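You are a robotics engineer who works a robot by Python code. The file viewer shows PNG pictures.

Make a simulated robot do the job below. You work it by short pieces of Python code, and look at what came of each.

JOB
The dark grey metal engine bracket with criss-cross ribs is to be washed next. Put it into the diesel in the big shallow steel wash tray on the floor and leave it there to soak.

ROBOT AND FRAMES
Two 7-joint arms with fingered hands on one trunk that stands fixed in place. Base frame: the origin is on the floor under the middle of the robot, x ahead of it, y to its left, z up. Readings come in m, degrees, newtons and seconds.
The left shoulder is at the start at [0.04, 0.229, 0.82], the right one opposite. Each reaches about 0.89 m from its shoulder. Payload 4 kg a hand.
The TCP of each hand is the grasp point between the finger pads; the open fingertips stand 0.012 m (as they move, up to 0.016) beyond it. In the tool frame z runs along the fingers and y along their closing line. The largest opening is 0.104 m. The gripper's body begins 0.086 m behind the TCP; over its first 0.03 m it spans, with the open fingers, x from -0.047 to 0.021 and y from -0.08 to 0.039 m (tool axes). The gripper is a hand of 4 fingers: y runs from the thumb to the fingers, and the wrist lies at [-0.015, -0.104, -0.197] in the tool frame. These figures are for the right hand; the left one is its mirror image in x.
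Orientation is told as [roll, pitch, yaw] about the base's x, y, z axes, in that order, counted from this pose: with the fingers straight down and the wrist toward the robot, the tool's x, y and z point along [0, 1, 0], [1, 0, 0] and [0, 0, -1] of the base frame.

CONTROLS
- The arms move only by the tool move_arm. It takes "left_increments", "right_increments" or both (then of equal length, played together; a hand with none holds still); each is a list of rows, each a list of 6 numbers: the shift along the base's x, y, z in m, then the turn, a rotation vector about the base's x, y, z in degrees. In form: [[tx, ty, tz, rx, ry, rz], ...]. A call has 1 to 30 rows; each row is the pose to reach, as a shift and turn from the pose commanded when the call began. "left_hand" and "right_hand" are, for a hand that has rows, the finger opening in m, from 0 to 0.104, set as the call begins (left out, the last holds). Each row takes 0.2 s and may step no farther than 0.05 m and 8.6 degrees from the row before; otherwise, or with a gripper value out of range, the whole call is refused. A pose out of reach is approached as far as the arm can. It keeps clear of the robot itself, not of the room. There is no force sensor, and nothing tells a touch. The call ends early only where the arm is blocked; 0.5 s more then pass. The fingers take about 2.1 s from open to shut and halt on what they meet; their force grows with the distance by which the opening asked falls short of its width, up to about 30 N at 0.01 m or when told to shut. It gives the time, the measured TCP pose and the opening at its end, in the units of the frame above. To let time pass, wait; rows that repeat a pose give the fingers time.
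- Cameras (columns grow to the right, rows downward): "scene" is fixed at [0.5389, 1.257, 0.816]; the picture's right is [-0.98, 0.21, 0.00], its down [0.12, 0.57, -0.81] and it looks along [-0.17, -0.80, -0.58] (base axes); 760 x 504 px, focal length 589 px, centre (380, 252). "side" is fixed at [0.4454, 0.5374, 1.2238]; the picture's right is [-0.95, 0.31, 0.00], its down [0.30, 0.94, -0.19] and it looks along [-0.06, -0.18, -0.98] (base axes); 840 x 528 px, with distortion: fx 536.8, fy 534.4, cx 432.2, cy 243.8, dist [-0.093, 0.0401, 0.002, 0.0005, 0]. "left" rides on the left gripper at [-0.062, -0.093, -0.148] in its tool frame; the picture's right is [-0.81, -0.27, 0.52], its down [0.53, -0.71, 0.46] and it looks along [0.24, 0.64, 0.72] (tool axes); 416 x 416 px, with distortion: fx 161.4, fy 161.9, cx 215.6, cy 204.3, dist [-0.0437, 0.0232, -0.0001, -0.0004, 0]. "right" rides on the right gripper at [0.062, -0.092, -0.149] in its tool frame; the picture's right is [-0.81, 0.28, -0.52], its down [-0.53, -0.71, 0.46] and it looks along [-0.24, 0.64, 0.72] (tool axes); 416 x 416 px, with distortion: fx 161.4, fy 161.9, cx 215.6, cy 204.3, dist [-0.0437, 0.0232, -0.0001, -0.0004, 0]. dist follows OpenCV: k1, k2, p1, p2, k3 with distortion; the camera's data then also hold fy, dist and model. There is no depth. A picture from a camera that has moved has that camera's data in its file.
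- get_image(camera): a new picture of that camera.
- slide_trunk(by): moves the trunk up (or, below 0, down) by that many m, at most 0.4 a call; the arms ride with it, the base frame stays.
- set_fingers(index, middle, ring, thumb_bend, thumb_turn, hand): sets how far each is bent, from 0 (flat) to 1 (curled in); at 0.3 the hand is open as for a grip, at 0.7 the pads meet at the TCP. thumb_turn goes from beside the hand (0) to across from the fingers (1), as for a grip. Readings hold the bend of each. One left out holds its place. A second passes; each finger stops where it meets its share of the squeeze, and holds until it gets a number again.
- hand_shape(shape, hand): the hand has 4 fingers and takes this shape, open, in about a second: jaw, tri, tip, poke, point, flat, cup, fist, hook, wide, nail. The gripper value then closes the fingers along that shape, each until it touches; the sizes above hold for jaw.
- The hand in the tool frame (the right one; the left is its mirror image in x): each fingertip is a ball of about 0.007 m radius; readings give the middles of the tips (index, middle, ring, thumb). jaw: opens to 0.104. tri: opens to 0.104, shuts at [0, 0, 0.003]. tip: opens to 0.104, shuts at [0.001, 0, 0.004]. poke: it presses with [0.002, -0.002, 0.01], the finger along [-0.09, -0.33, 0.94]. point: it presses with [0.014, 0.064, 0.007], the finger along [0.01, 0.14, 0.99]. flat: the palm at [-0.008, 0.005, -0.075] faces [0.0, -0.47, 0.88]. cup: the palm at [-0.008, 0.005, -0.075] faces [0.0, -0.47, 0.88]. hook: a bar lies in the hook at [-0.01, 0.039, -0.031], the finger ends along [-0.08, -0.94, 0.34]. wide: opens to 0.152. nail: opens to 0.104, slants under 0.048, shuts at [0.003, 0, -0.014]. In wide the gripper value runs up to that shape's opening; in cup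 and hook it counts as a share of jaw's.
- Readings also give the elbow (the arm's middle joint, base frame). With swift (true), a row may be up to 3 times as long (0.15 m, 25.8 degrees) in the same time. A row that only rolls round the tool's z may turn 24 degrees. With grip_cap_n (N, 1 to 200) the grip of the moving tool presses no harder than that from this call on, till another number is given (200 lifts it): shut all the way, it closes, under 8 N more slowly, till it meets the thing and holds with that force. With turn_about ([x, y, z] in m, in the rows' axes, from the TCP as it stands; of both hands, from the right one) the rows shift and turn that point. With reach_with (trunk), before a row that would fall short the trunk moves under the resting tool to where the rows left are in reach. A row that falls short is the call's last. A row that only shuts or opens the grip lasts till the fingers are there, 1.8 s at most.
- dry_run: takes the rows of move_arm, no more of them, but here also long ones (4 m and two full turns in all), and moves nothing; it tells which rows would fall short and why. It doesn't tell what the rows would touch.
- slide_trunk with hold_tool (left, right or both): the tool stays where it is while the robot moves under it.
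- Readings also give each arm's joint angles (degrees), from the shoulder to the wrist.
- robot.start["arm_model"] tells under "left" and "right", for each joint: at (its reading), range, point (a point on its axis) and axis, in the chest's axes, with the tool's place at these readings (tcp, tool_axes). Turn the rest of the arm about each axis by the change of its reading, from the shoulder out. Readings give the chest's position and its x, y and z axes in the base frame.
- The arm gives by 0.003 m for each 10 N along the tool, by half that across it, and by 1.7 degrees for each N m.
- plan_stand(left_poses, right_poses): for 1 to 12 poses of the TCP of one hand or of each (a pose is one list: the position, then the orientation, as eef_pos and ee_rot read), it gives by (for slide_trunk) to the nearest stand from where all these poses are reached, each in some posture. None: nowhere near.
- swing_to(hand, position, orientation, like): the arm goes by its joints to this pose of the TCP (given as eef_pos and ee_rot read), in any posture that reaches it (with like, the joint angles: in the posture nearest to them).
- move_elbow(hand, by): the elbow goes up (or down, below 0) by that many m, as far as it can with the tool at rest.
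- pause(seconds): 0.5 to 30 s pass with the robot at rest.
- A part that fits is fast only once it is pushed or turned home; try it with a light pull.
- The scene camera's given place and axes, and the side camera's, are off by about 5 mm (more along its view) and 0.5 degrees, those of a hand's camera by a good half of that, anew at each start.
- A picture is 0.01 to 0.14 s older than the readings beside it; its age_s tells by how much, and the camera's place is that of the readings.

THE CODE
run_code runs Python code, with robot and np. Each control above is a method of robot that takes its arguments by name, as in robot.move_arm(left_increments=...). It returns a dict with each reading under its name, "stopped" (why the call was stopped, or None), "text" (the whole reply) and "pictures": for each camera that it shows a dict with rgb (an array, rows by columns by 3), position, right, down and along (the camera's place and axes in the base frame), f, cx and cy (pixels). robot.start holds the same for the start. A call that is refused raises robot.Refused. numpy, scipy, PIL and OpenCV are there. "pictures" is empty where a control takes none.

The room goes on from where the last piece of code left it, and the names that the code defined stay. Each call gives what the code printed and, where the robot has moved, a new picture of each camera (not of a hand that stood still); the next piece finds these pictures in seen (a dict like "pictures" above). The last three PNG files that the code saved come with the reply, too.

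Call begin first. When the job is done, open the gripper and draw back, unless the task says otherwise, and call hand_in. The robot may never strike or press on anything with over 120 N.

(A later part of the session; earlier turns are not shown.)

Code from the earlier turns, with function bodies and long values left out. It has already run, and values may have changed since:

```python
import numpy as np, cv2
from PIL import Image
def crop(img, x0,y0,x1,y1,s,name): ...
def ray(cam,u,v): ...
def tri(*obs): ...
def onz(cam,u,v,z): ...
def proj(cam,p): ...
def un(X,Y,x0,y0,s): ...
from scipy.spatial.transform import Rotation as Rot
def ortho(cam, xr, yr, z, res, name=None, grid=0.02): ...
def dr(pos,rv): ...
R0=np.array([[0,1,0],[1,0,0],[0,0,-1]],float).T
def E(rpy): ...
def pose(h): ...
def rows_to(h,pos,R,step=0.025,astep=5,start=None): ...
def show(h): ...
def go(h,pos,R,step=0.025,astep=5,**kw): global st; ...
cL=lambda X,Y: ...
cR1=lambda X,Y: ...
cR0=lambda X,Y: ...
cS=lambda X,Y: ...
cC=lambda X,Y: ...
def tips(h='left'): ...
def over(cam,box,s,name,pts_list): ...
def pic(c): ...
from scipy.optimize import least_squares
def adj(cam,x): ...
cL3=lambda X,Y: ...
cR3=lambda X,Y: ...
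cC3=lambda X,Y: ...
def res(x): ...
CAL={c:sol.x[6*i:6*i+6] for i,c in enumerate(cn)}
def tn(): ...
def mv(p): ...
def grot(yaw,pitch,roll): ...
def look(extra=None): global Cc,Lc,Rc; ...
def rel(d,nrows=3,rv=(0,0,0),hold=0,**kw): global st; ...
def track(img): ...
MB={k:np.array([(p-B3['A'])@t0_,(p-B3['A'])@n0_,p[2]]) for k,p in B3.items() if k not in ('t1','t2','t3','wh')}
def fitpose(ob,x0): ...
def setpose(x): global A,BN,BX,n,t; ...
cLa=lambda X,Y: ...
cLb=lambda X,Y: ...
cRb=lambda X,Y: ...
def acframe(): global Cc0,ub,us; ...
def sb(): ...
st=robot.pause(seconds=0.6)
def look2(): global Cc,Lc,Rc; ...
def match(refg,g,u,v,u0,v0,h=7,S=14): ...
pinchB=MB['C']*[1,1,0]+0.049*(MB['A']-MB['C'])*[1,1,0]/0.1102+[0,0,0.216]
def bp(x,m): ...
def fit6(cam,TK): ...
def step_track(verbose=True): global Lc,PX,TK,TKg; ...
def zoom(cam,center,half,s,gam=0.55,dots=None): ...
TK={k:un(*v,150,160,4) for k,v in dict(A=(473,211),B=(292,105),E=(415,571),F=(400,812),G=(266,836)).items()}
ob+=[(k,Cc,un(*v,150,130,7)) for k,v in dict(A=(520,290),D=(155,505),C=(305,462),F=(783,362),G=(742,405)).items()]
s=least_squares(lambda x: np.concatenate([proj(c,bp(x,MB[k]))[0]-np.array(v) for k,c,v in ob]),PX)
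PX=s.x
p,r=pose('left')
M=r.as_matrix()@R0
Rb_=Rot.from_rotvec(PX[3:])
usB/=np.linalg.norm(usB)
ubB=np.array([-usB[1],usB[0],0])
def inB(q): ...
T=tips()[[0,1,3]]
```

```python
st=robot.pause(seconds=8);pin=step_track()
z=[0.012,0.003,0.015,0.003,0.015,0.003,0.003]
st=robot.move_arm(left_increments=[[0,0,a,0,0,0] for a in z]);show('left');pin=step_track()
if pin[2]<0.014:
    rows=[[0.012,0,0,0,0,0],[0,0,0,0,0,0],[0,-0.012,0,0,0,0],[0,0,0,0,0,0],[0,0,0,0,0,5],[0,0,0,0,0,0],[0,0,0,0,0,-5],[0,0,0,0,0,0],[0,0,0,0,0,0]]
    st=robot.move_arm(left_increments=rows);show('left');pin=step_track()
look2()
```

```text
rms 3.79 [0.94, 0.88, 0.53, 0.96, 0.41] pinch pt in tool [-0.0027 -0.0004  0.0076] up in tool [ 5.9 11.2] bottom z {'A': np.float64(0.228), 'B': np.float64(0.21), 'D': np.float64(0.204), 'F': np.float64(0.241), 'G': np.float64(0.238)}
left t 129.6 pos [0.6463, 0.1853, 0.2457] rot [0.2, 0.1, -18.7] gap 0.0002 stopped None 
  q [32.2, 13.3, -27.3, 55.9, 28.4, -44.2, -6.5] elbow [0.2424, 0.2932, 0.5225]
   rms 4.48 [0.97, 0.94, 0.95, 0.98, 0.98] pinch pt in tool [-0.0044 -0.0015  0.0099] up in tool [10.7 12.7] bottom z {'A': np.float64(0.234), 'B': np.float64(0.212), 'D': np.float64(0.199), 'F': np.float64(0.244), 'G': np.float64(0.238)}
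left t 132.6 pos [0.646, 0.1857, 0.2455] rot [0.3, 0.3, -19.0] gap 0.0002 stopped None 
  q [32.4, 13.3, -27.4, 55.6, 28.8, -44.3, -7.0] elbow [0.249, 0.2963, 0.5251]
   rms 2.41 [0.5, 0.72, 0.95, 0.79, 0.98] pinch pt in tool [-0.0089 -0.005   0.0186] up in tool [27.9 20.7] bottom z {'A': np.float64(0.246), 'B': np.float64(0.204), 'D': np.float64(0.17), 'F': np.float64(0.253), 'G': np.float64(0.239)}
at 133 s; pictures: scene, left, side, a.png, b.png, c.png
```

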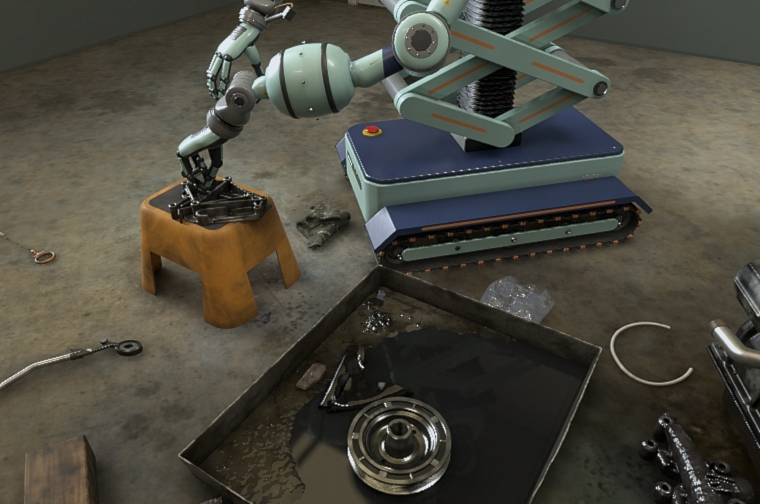

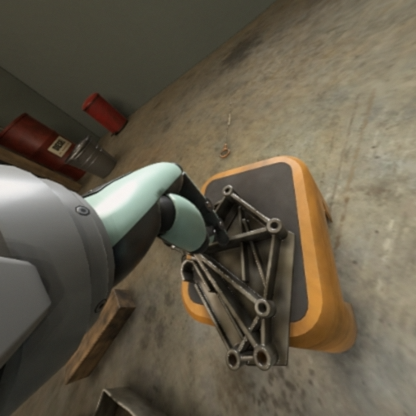

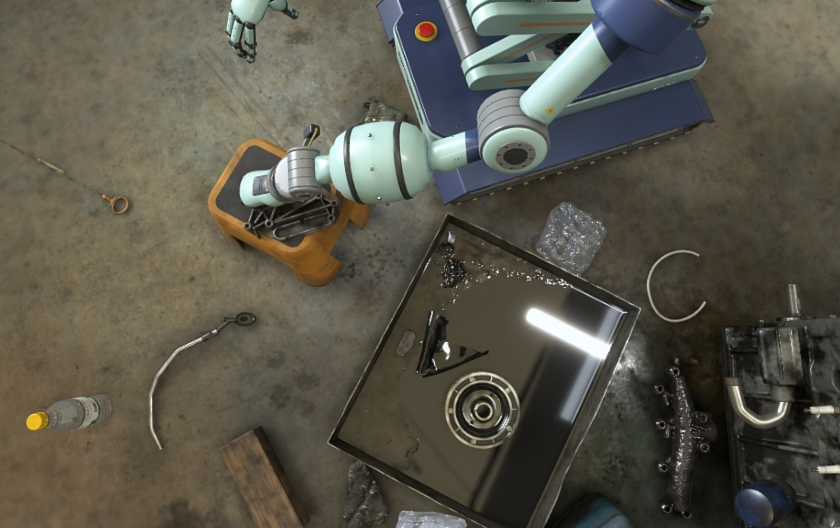

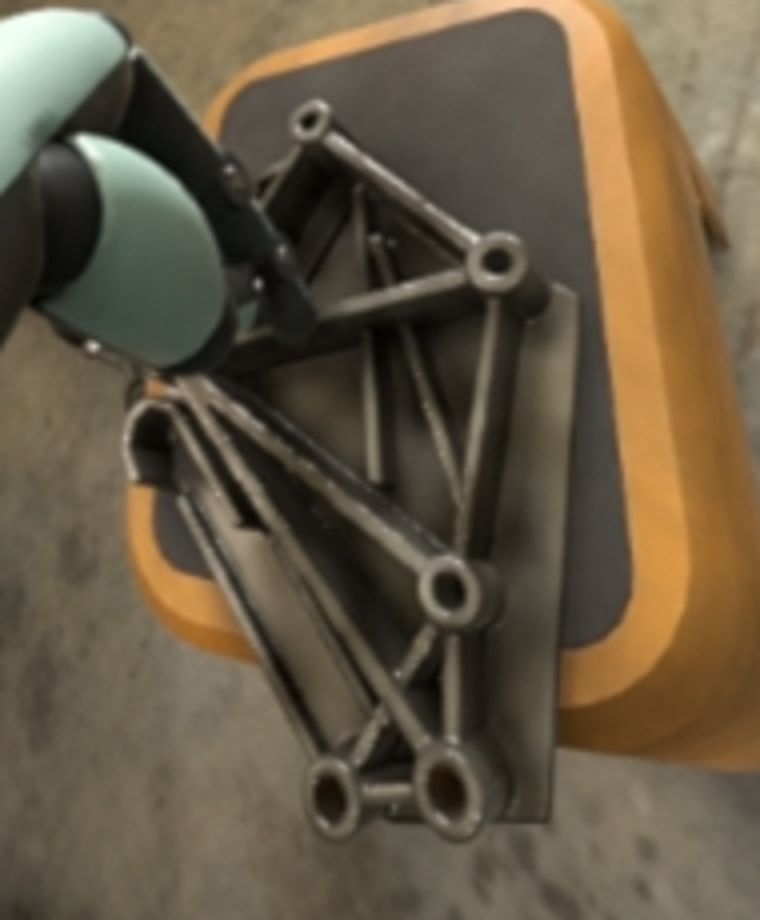

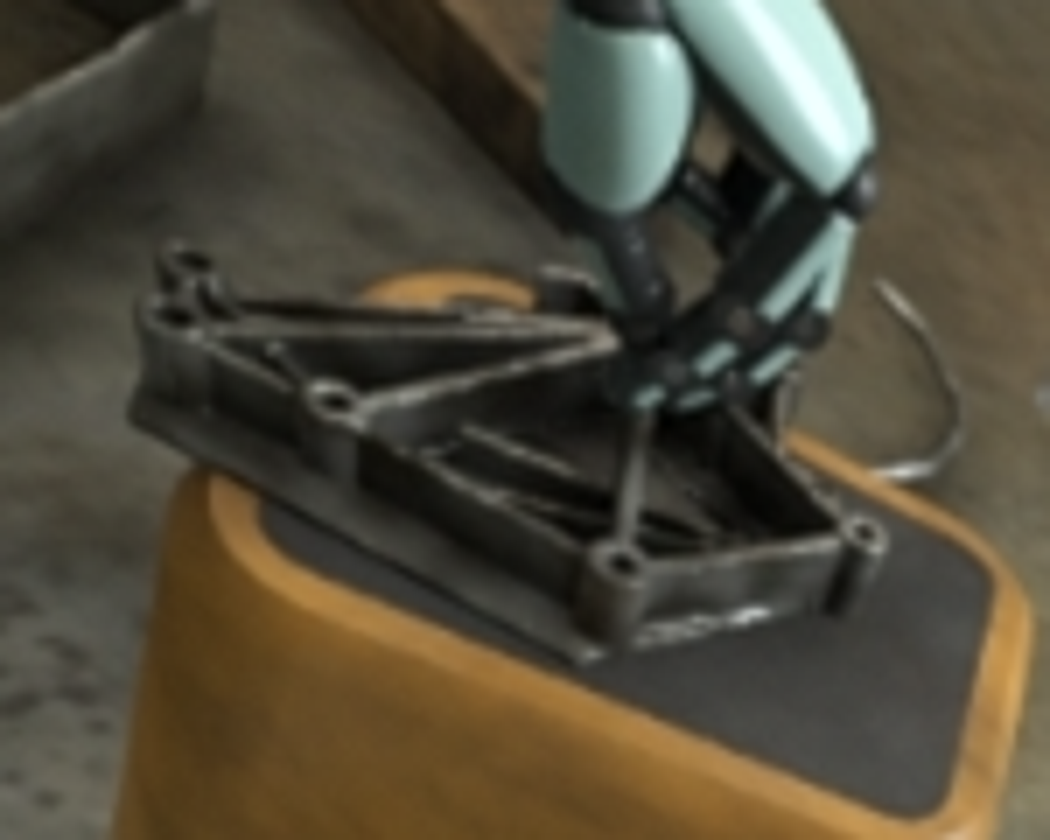

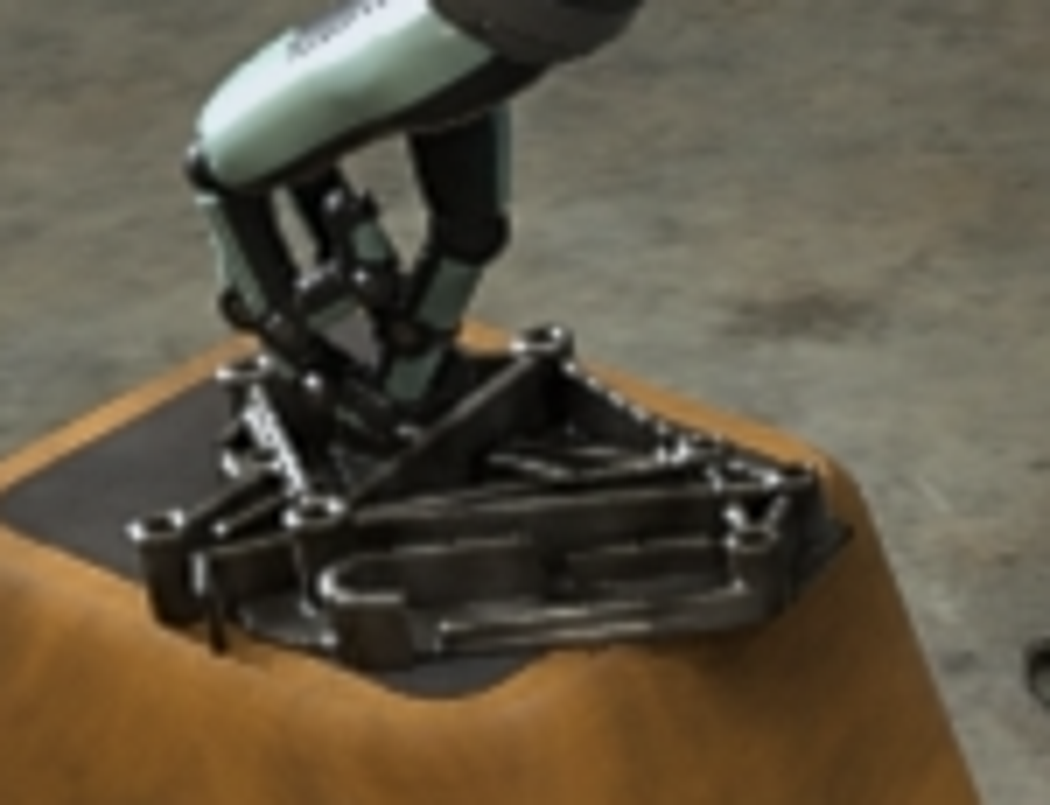

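```python
print(st['left_fingertips'],st['left_bend'])
rel([0,0,0.03],nrows=4)
rel([0,0,0],nrows=6,left_hand=0.015)
Lc=adj(pic('left'),CAL['left']);Rc=adj(pic('right'),CAL['right']);Sc=adj(pic('side'),CAL['side'])
crop(Lc['rgb'],150,160,340,390,4,'a.png');crop(Rc['rgb'],50,60,200,180,7,'b.png')
```

```text
[[-0.0048, -0.0101, -0.0009], [0.0093, 0.0062, 0.0039], [0.025, -0.0034, -0.0646], [0.0052, 0.0029, -0.0004]] [0.75, 0.7, 1.0, 0.75, 1.0]
left t 134.0 pos [0.6466, 0.1857, 0.2766] rot [0.3, 0.4, -18.5] gap 0.0002 stopped None 
  q [31.7, 15.0, -26.8, 62.8, 27.4, -49.9, -3.7] elbow [0.2434, 0.3067, 0.5233]
left t 136.0 pos [0.6465, 0.1853, 0.2764] rot [0.3, 0.4, -18.5] gap 0.0132 stopped None 
  q [31.7, 14.9, -26.8, 62.8, 27.4, -49.9, -3.7] elbow [0.2408, 0.3068, 0.5249]
at 136 s; pictures: scene, left, side, a.png, b.png
```

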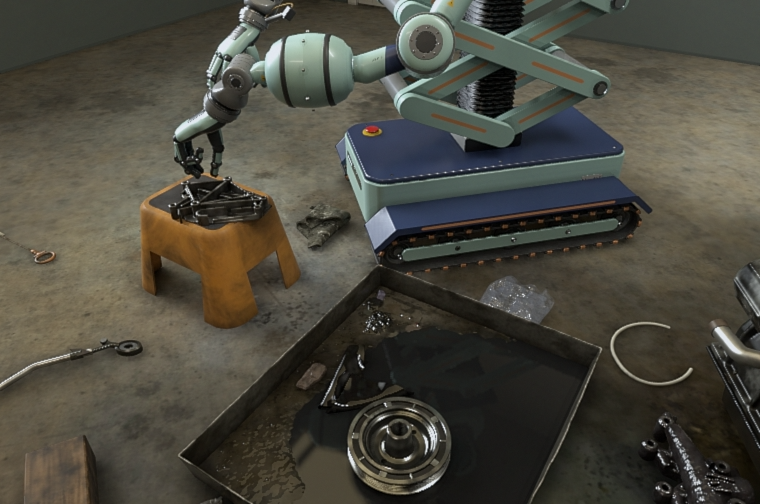

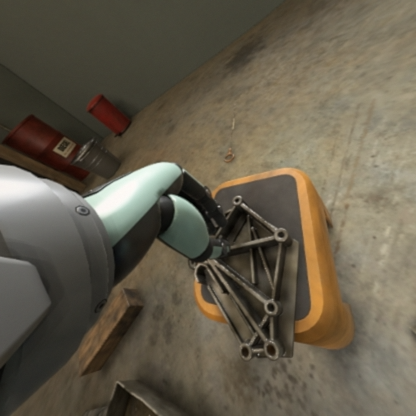

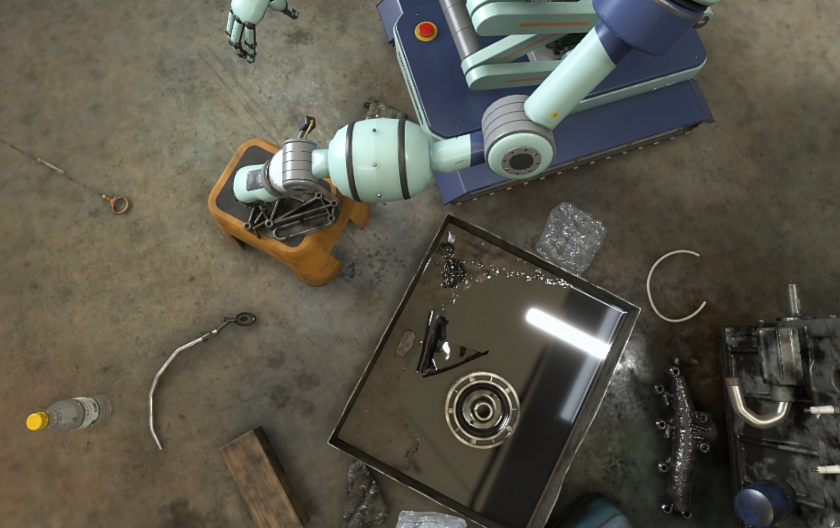

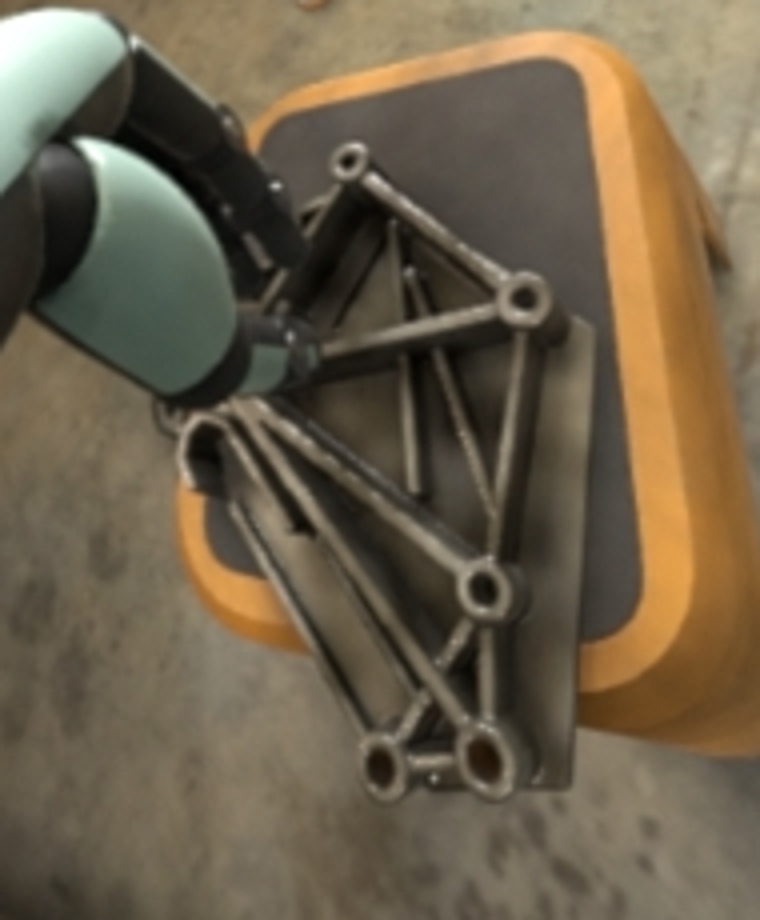

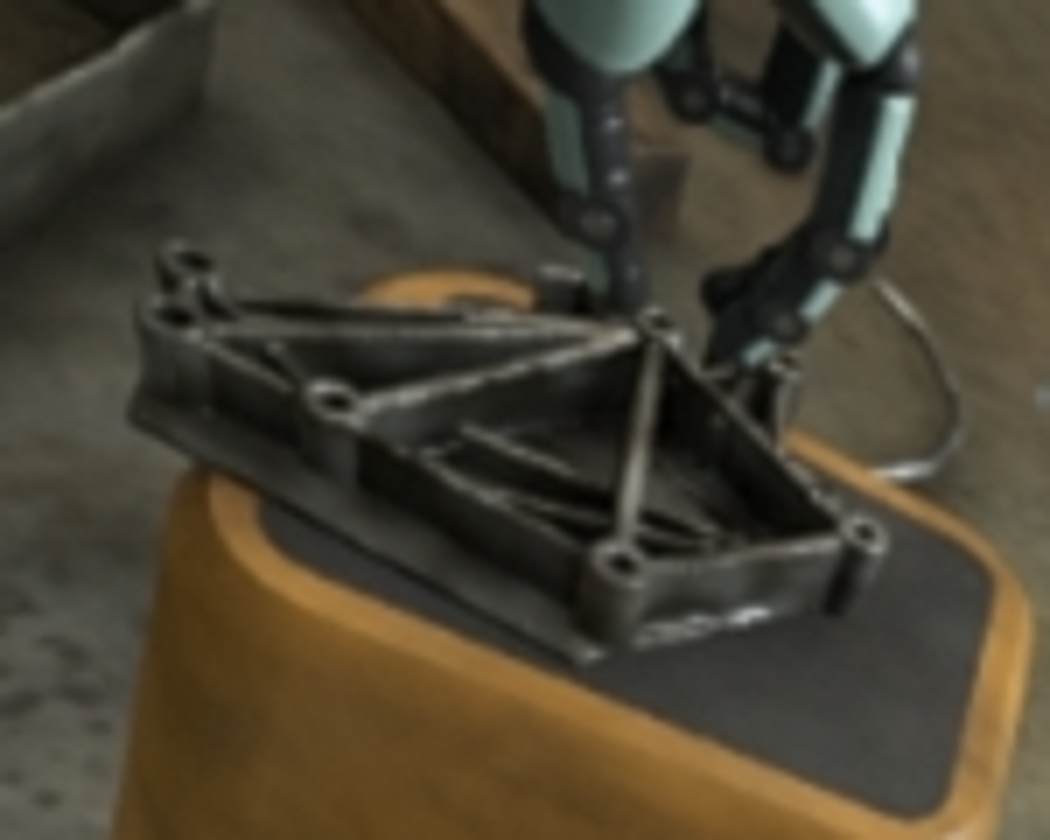

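```python
from scipy.optimize import minimize
from scipy.ndimage import map_coordinates, gaussian_filter
ob=[(k,(Lc,*un(*v,150,160,4))) for k,v in dict(A=(523,299),B=(350,161),E=(485,590),F=(485,760),G=(383,766)).items()]
ob+=[(k,(Rc,*un(*v,50,60,7))) for k,v in dict(A=(619,565),B=(860,532),C=(655,323),E=(336,402),F=(172,317),G=(190,265)).items()]
setpose(fitpose(ob,[0.61,0.13,0.1]));acframe()
PX=np.r_[BX[0],BX[1],0,0,0,BX[2]]
th=np.linspace(0,2*np.pi,12,endpoint=False);circ=np.stack([np.cos(th),np.sin(th),0*th],1)
KS='ABEFG'
ringP=np.array([MB[k]+0.0063*circ for k in KS]);holeP=np.array([MB[k]+0.0018*circ for k in KS])
def score(x,cam,g):
    R_=Rot.from_rotvec(x[3:]).as_matrix();P_=np.concatenate([ringP,holeP],1).reshape(-1,3)
    W=x[:3]+(P_-[0,0,.2])@R_.T+[0,0,.2];uv=proj(cam,W)
    I=map_coordinates(g,[uv[:,1],uv[:,0]],order=1,mode='nearest').reshape(len(KS),24)
    r=I[:,:12];return r.mean(1)-0.6*r.std(1)-I[:,12:].mean(1)
lastRel=None
def trk(tag=''):
    global PX,Lc,lastRel,Rb_
    Lc=adj(pic('left'),CAL['left']);g0=np.log(cv2.cvtColor(Lc['rgb'],cv2.COLOR_RGB2GRAY).astype(float)+15)
    g=gaussian_filter(g0,0.6);p,r=pose('left');M=r.as_matrix()@R0
    seeds=[PX.copy()]
    if lastRel is not None:
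        Rw=Rot.from_matrix(M)*lastRel[1];seeds.append(np.r_[p+M@lastRel[0]-[0,0,.2],Rw.as_rotvec()])
    rng=np.random.default_rng(0);cand=[]
    for s0 in seeds:
        c0=bp(s0,pinchB)
        for i in range(700):
            k=rng.choice([0.3,1.0]) if i else 0
            Rn=Rot.from_rotvec(rng.normal(0,0.06*k,3))*Rot.from_rotvec(s0[3:])
            x=np.r_[c0+rng.normal(0,0.002*k,3)-Rn.apply(pinchB-[0,0,.2])-[0,0,.2],Rn.as_rotvec()]
            cand.append((score(x,Lc,g).sum(),x))
    cand.sort(key=lambda a:-a[0]);best=None
    sc=np.array([.001,.001,.001,.012,.012,.012])
    for _,x in cand[:8]:
        o_=minimize(lambda d:-score(x+d*sc,Lc,g).sum(),np.zeros(6),method='Nelder-Mead',options=dict(initial_simplex=np.vstack([np.zeros(6),1.5*np.eye(6)]),maxfev=500,xatol=.02,fatol=1e-3))
        if best is None or o_.fun<best[0]: best=(o_.fun,x+o_.x*sc)
    PX=best[1];Rb_=Rot.from_rotvec(PX[3:])
    lastRel=(M.T@(PX[:3]+[0,0,.2]-p),Rot.from_matrix(M).inv()*Rb_)
    pin=M.T@(bp(PX,pinchB)-p);up=M.T@Rb_.apply([0,0,1]);ac=M.T@Rb_.apply(-usB)
    print('  ',tag,'t',st['t'],'sc',np.round(score(PX,Lc,g),2),'pinch mm',np.round(pin*1000,1),'roll/tilt',np.round(np.degrees(np.arcsin(up[:2])),1),'yaw %.1f'%np.degrees(np.arctan2(ac[1],ac[0])),'zb',np.array([int(round(1000*bp(PX,MB[k]*[1,1,0]+[0,0,0.2])[2])) for k in 'ABDFG']))
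    return pin
def look3():
    global Rc
    Rc=adj(pic('right'),CAL['right']);l=adj(pic('left'),CAL['left'])
    a=cv2.resize(l['rgb'][160:400,140:340],None,fx=2.5,fy=2.5,interpolation=cv2.INTER_CUBIC)
    for u,v in proj(l,[bp(PX,MB[k]) for k in KS]): cv2.circle(a,(int((u-139.5)*2.5),int((v-159.5)*2.5)),2,(0,255,0),-1)
    b=cv2.resize(Rc['rgb'][60:180,50:200],None,fx=5,fy=5,interpolation=cv2.INTER_CUBIC)
    Image.fromarray((255*(np.hstack([a,b])/255.)**0.7).astype(np.uint8)).save('a.png')
trk()
yawg=np.degrees(np.arctan2(ub[1],ub[0]))-2
Rg=grot(yawg,0,0)
G=Cc0+0.0485*us-0.001*ub;print(G,yawg)
go('left',[G[0],G[1],0.25],Rg,step=0.01);sb();pin=trk()
look3()
```

```text
rms px 0.3555662983376298
A [0.6103 0.1357 0.    ] angle 1.3052666139412716 COM [0.6232 0.1978 0.    ]
    t 136.0 sc [0.94 0.8  1.05 0.98 0.98] pinch mm [ 0.7 -2.1 60.4] roll/tilt [ 0.  -0.4] yaw 14.7 zb [200 200 200 200 200]
[0.6431 0.1879 0.    ] -35.09736543593182
left t 137.2 pos [0.6407, 0.1875, 0.2522] rot [0.2, -0.4, -35.4] gap 0.0132 stopped None 
  q [35.3, 15.9, -29.5, 51.8, 48.6, -45.7, -33.2] elbow [0.2542, 0.3107, 0.5367]
  tip 0 s 0.0601 b 0.0104 z 0.2481
  tip 1 s 0.0416 b 0.0112 z 0.2484
  tip 3 s 0.0492 b -0.0191 z 0.2489
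    t 137.2 sc [1.12 0.85 1.15 1.17 0.91] pinch mm [ 0.1  3.7 37.2] roll/tilt [1.  0.2] yaw -2.2 zb [200 199 198 199 199]
at 137 s; pictures: scene, left, side, a.png
```

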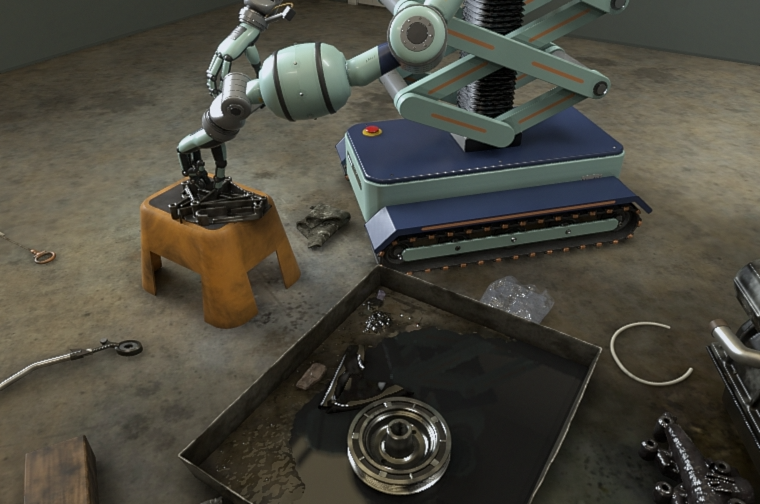

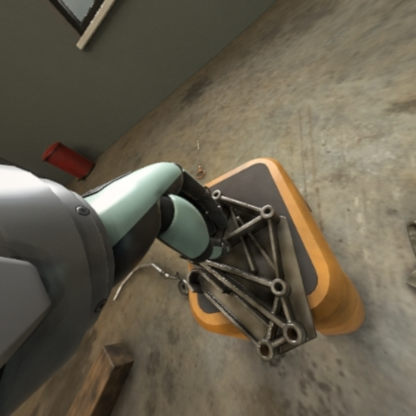

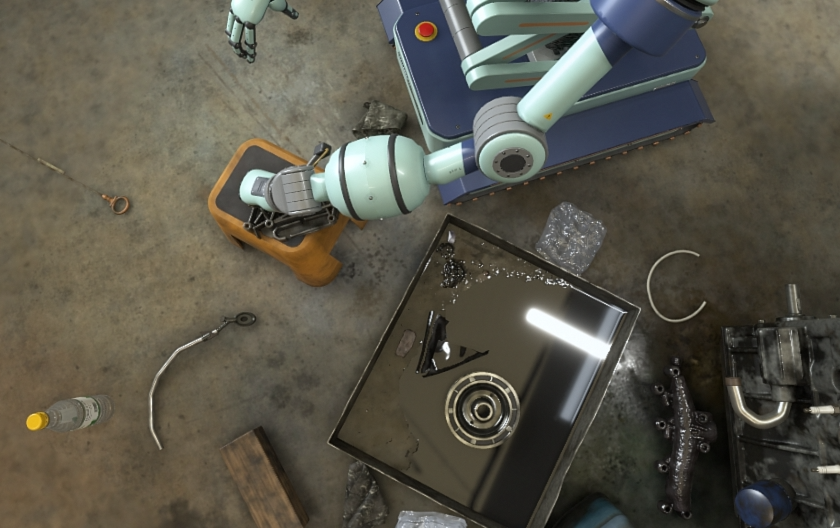

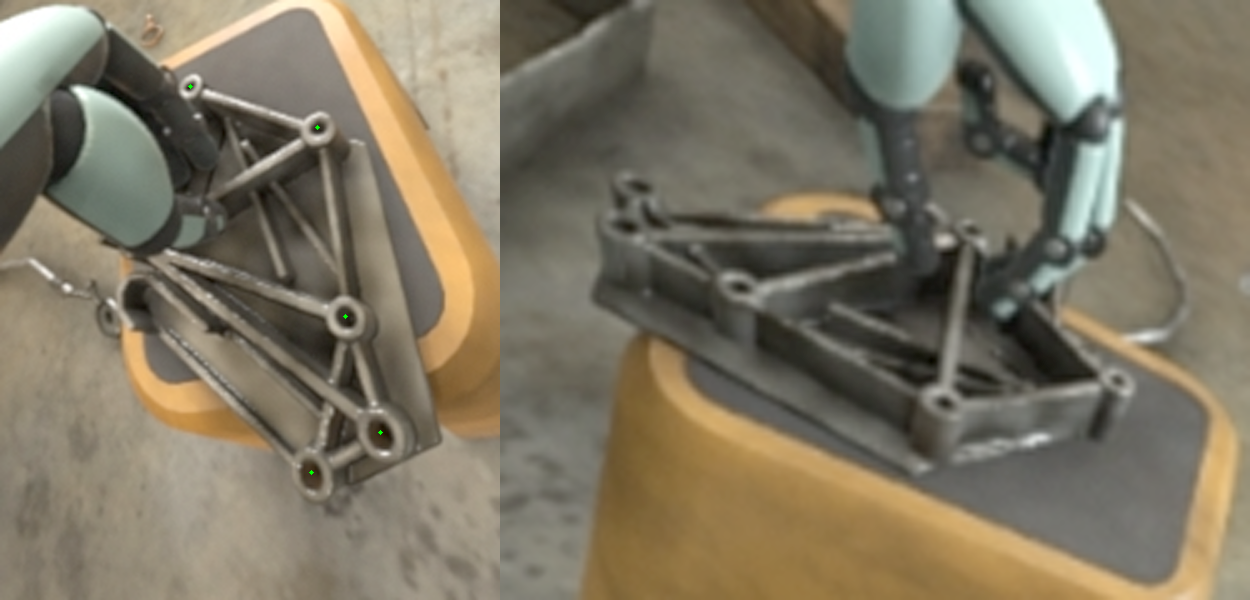

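```python
def toolmove(dt,nrows=3,**kw):
    p,r=pose('left');rel(r.as_matrix()@R0@np.array(dt),nrows=nrows,**kw)
import io,contextlib
def quiet(f,*a,**k):
    with contextlib.redirect_stdout(io.StringIO()): f(*a,**k)
    if st['stopped']: print('STOPPED',st['stopped'])
def fz(): print('      z',st['left_eef_pos'][2],'gap',st['left_finger_gap'],st['left_bend'],np.round(1000*np.array(st['left_fingertips'])[[0,1,3]]).astype(int).tolist())
quiet(toolmove,[pin[0]+0.0005,pin[1]-0.001,0.015],4);pin=trk()
quiet(toolmove,[pin[0]+0.0005,pin[1]-0.001,0.012],4);pin=trk()
quiet(toolmove,[0,0,pin[2]-0.002],4);pin=trk();fz()
quiet(toolmove,[0,pin[1],0],8,left_hand=0.0,grip_cap_n=12);st=robot.pause(seconds=0.6);pin=trk('shut');fz()
for i in range(6):
    quiet(rel,[0,0,0.003],2);pin=trk('up');fz()
    if pin[2]>0.0105: break
look3()
```

```text
t 138.3 sc [1.15 0.46 1.16 1.18 0.93] pinch mm [ 0.5 -0.7 21.6] roll/tilt [0.5 0.1] yaw -2.1 zb [199 199 199 199 199]
    t 139.6 sc [1.23 0.53 1.17 1.19 0.97] pinch mm [-2.1  1.5  9.1] roll/tilt [ 0.8 -0. ] yaw -2.0 zb [199 199 197 198 198]
    t 140.6 sc [1.26 0.81 1.14 1.19 0.96] pinch mm [-1.6  0.8  3.7] roll/tilt [0.5 0.1] yaw -1.9 zb [199 199 198 198 197]
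      z 0.2177 gap 0.0132 [0.64, 0.65, 0.95, 0.65, 1.0] [[-9, 14, 4], [9, 14, 4], [0, -15, 3]]
   shut t 143.2 sc [1.23 0.85 1.18 1.22 0.98] pinch mm [-2.3  2.3  1.2] roll/tilt [0.8 0.2] yaw -2.1 zb [200 199 198 199 199]
      z 0.216 gap 0.0025 [0.7, 0.7, 1.0, 0.72, 1.0] [[-8, 6, 3], [9, 7, 3], [-1, -4, 0]]
   up t 144.0 sc [1.26 0.88 1.19 1.26 0.99] pinch mm [-3.6  0.9  3.5] roll/tilt [0.7 0.2] yaw -2.0 zb [200 199 198 199 199]
      z 0.2185 gap 0.0025 [0.7, 0.7, 1.0, 0.72, 1.0] [[-8, 6, 3], [9, 7, 3], [-1, -4, 0]]
   up t 144.9 sc [1.28 0.89 1.18 1.21 0.97] pinch mm [-2.1  1.8  5.3] roll/tilt [0.1 0.1] yaw -1.6 zb [200 200 200 200 199]
      z 0.2212 gap 0.0031 [0.71, 0.7, 1.0, 0.72, 1.0] [[-9, 6, 3], [9, 7, 3], [-1, -4, 0]]
   up t 145.6 sc [1.22 0.88 1.14 1.22 0.97] pinch mm [-1.6  1.9  9. ] roll/tilt [0.5 0. ] yaw -1.4 zb [200 199 198 199 198]
      z 0.224 gap 0.0031 [0.71, 0.7, 1.0, 0.71, 1.0] [[-8, 6, 3], [9, 7, 3], [-1, -2, 1]]
   up t 146.3 sc [1.24 0.83 1.14 1.2  0.95] pinch mm [-1.8  0.7 11.2] roll/tilt [ 0.7 -0. ] yaw -1.3 zb [200 199 198 198 198]
      z 0.2259 gap 0.0031 [0.71, 0.7, 1.0, 0.71, 1.0] [[-8, 6, 3], [9, 7, 3], [-1, -2, 1]]
at 146 s; pictures: scene, left, side, a.png
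```

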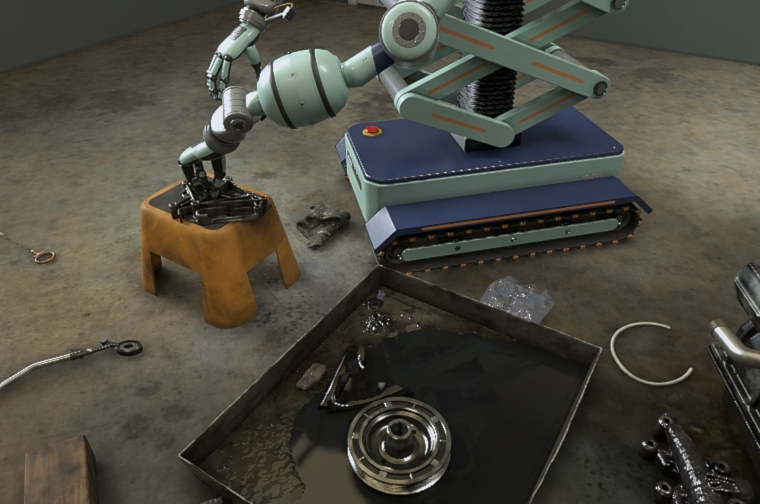

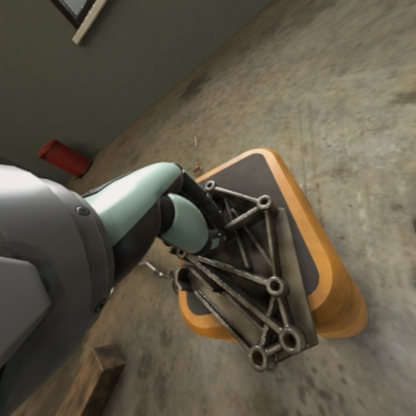

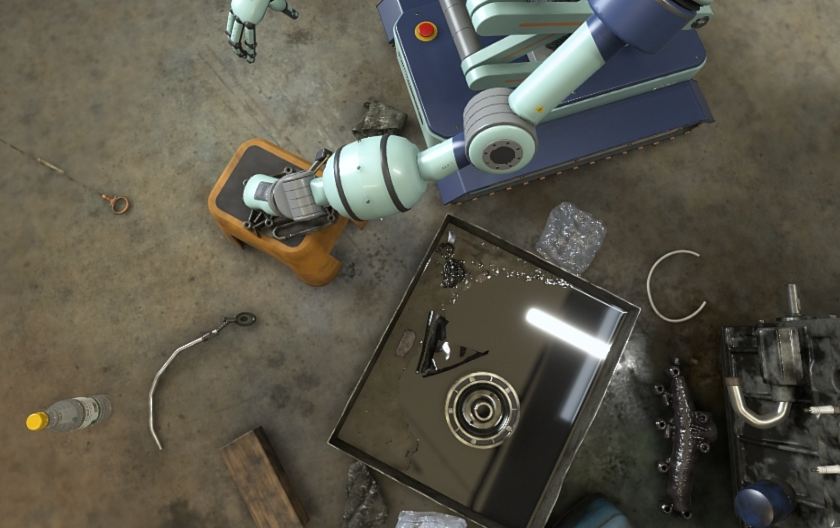

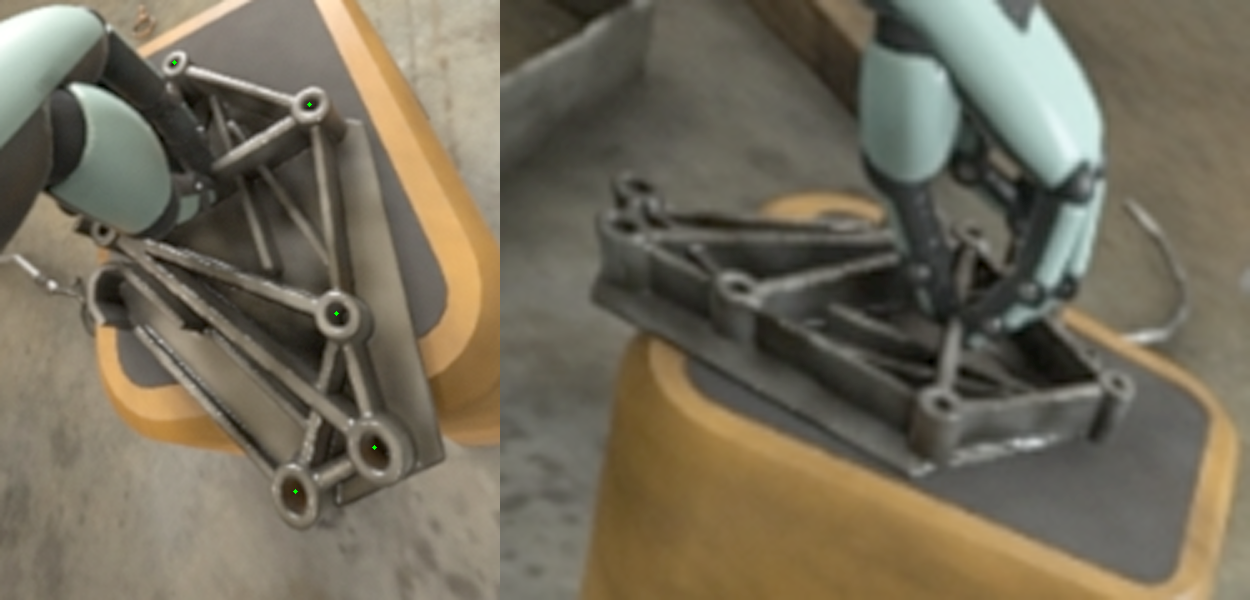

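```python
for i in range(5):
    quiet(rel,[0,0,0.002],2);pin=trk('up');fz()
    if pin[2]>0.0145: break
look3()
```

```text
up t 146.8 sc [1.25 0.86 1.14 1.17 0.96] pinch mm [-2.2  1.4 13.2] roll/tilt [0.5 0.1] yaw -1.4 zb [200 200 199 199 199]
      z 0.2287 gap 0.0031 [0.71, 0.7, 1.0, 0.71, 1.0] [[-8, 6, 3], [9, 7, 3], [0, -4, 1]]
   up t 147.7 sc [1.14 0.85 1.22 1.29 0.93] pinch mm [-5.2  1.6 20.8] roll/tilt [0.6 0.4] yaw -1.3 zb [201 201 200 200 200]
      z 0.2371 gap 0.0017 [0.71, 0.71, 1.0, 0.73, 1.0] [[-8, 4, 2], [9, 6, 2], [-1, -2, 0]]
at 148 s; pictures: scene, left, side, a.png
```

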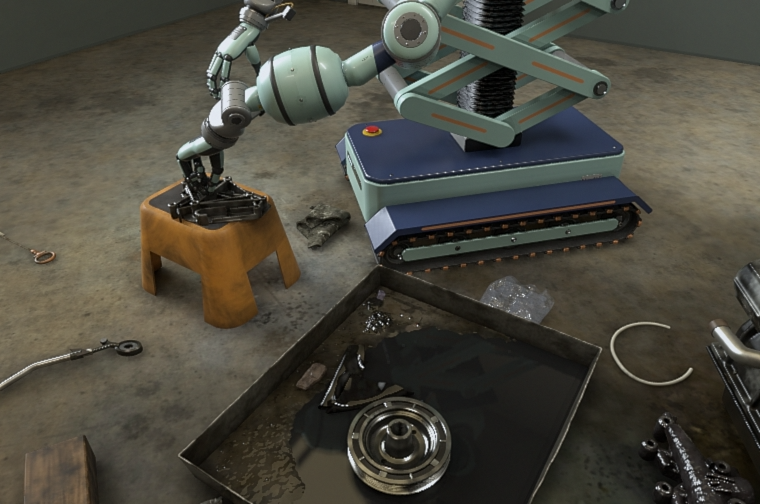

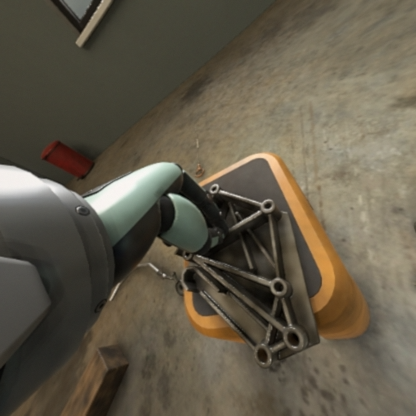

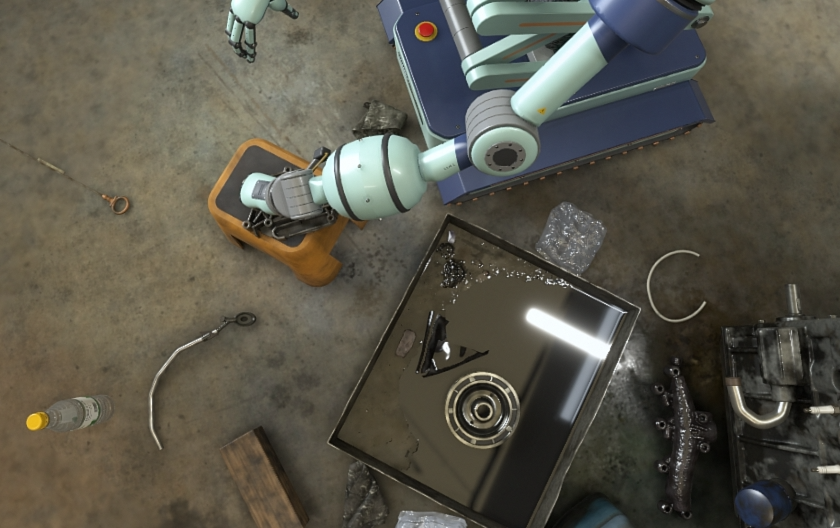

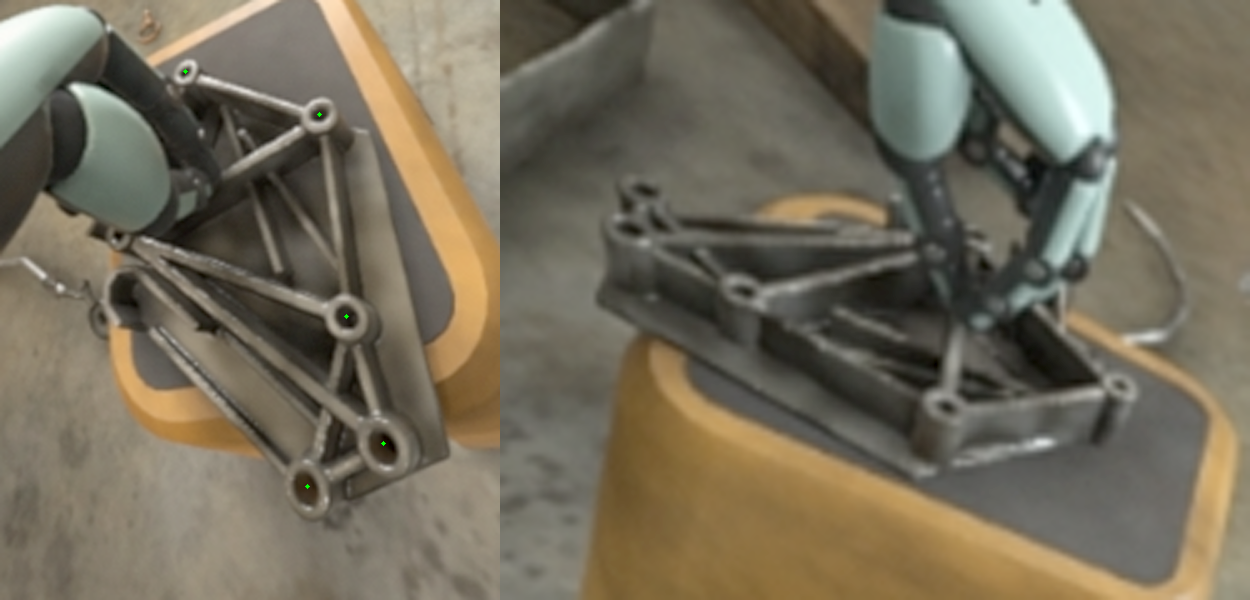

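```python
cz=0.2341
def mv_(d,nrows=2,rv=(0,0,0),**kw):
    global cz
    quiet(rel,d,nrows,rv,**kw);cz+=d[2]
def tm_(dt,nrows=3,**kw):
    p,r=pose('left');mv_(r.as_matrix()@R0@np.array(dt),nrows,**kw)
def T_(tag):
    pin=trk(tag);print('      cmd %.1f meas %.1f'%(cz*1000,st['left_eef_pos'][2]*1000),'gap',st['left_finger_gap'],st['left_bend'],np.round(1000*np.array(st['left_fingertips'])[[0,1,3]]).astype(int).tolist());return pin
mv_([0,0,0.012],3);mv_([0,0,0],6,left_hand=0.014);pin=T_('free')
tm_([pin[0]+0.0005,pin[1]-0.001,0.015],4);pin=T_('dn')
tm_([pin[0]+0.0005,pin[1]-0.001,pin[2]-0.006],4);pin=T_('dn')
tm_([0,pin[1],0],8,left_hand=0.0,grip_cap_n=3);pin=T_('light')
tm_([0.003,0,0.004],3);pin=T_('seat')
tm_([0,0,0.003],3);pin=T_('seat')
tm_([0,0,0.002],3);pin=T_('seat')
look3()
```

```text
free t 150.7 sc [1.16 0.83 1.15 1.27 0.95] pinch mm [-1.8  1.5 28.7] roll/tilt [ 0.9 -0.2] yaw -1.4 zb [200 200 198 199 198]
      cmd 246.1 meas 243.7 gap 0.0117 [0.64, 0.65, 0.95, 0.65, 1.0] [[-9, 15, 4], [9, 14, 4], [0, -16, 3]]
   dn t 152.4 sc [1.22 0.6  1.15 1.2  0.93] pinch mm [-1.1  1.8 13.3] roll/tilt [0.5 0.2] yaw -1.4 zb [200 199 199 199 199]
      cmd 231.1 meas 228.4 gap 0.0117 [0.64, 0.65, 0.95, 0.65, 1.0] [[-9, 15, 4], [9, 14, 4], [0, -16, 3]]
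   dn t 153.7 sc [1.21 0.74 1.18 1.19 0.95] pinch mm [-2.8  2.   6.5] roll/tilt [ 0.7 -0. ] yaw -1.3 zb [200 200 199 199 199]
      cmd 223.8 meas 221.7 gap 0.0117 [0.64, 0.65, 0.95, 0.65, 1.0] [[-9, 15, 4], [9, 14, 4], [0, -16, 3]]
   light t 156.1 sc [1.26 0.91 1.18 1.19 1.01] pinch mm [-1.4  0.5  5.7] roll/tilt [0.2 0.1] yaw -1.3 zb [200 200 200 200 199]
      cmd 223.8 meas 221.6 gap 0.0002 [0.69, 0.71, 0.99, 0.7, 1.0] [[-9, 5, 5], [9, 4, 3], [0, -7, 3]]
   seat t 157.0 sc [1.25 0.91 1.2  1.19 1.02] pinch mm [-2.9  0.2  3.1] roll/tilt [ 0.4 -0. ] yaw -1.3 zb [200 199 199 199 199]
      cmd 219.8 meas 218.2 gap 0.0002 [0.69, 0.7, 0.99, 0.7, 1.0] [[-10, 4, 5], [9, 5, 4], [0, -7, 3]]
   seat t 157.8 sc [1.29 0.86 1.24 1.25 0.99] pinch mm [-5.5 -1.7  2.7] roll/tilt [ 0.7 -0.1] yaw -1.4 zb [200 200 199 199 199]
      cmd 216.8 meas 218.0 gap 0.0002 [0.7, 0.71, 0.99, 0.7, 1.0] [[-9, 4, 4], [9, 4, 3], [0, -7, 3]]
   seat t 158.6 sc [1.27 0.84 1.26 1.24 1.01] pinch mm [-6.8 -0.   1.6] roll/tilt [ 1.  -0.1] yaw -1.4 zb [200 200 199 199 199]
      cmd 214.8 meas 217.0 gap 0.0002 [0.7, 0.71, 0.99, 0.7, 1.0] [[-9, 4, 4], [9, 4, 3], [0, -7, 3]]
at 159 s; pictures: scene, left, side, a.png
```

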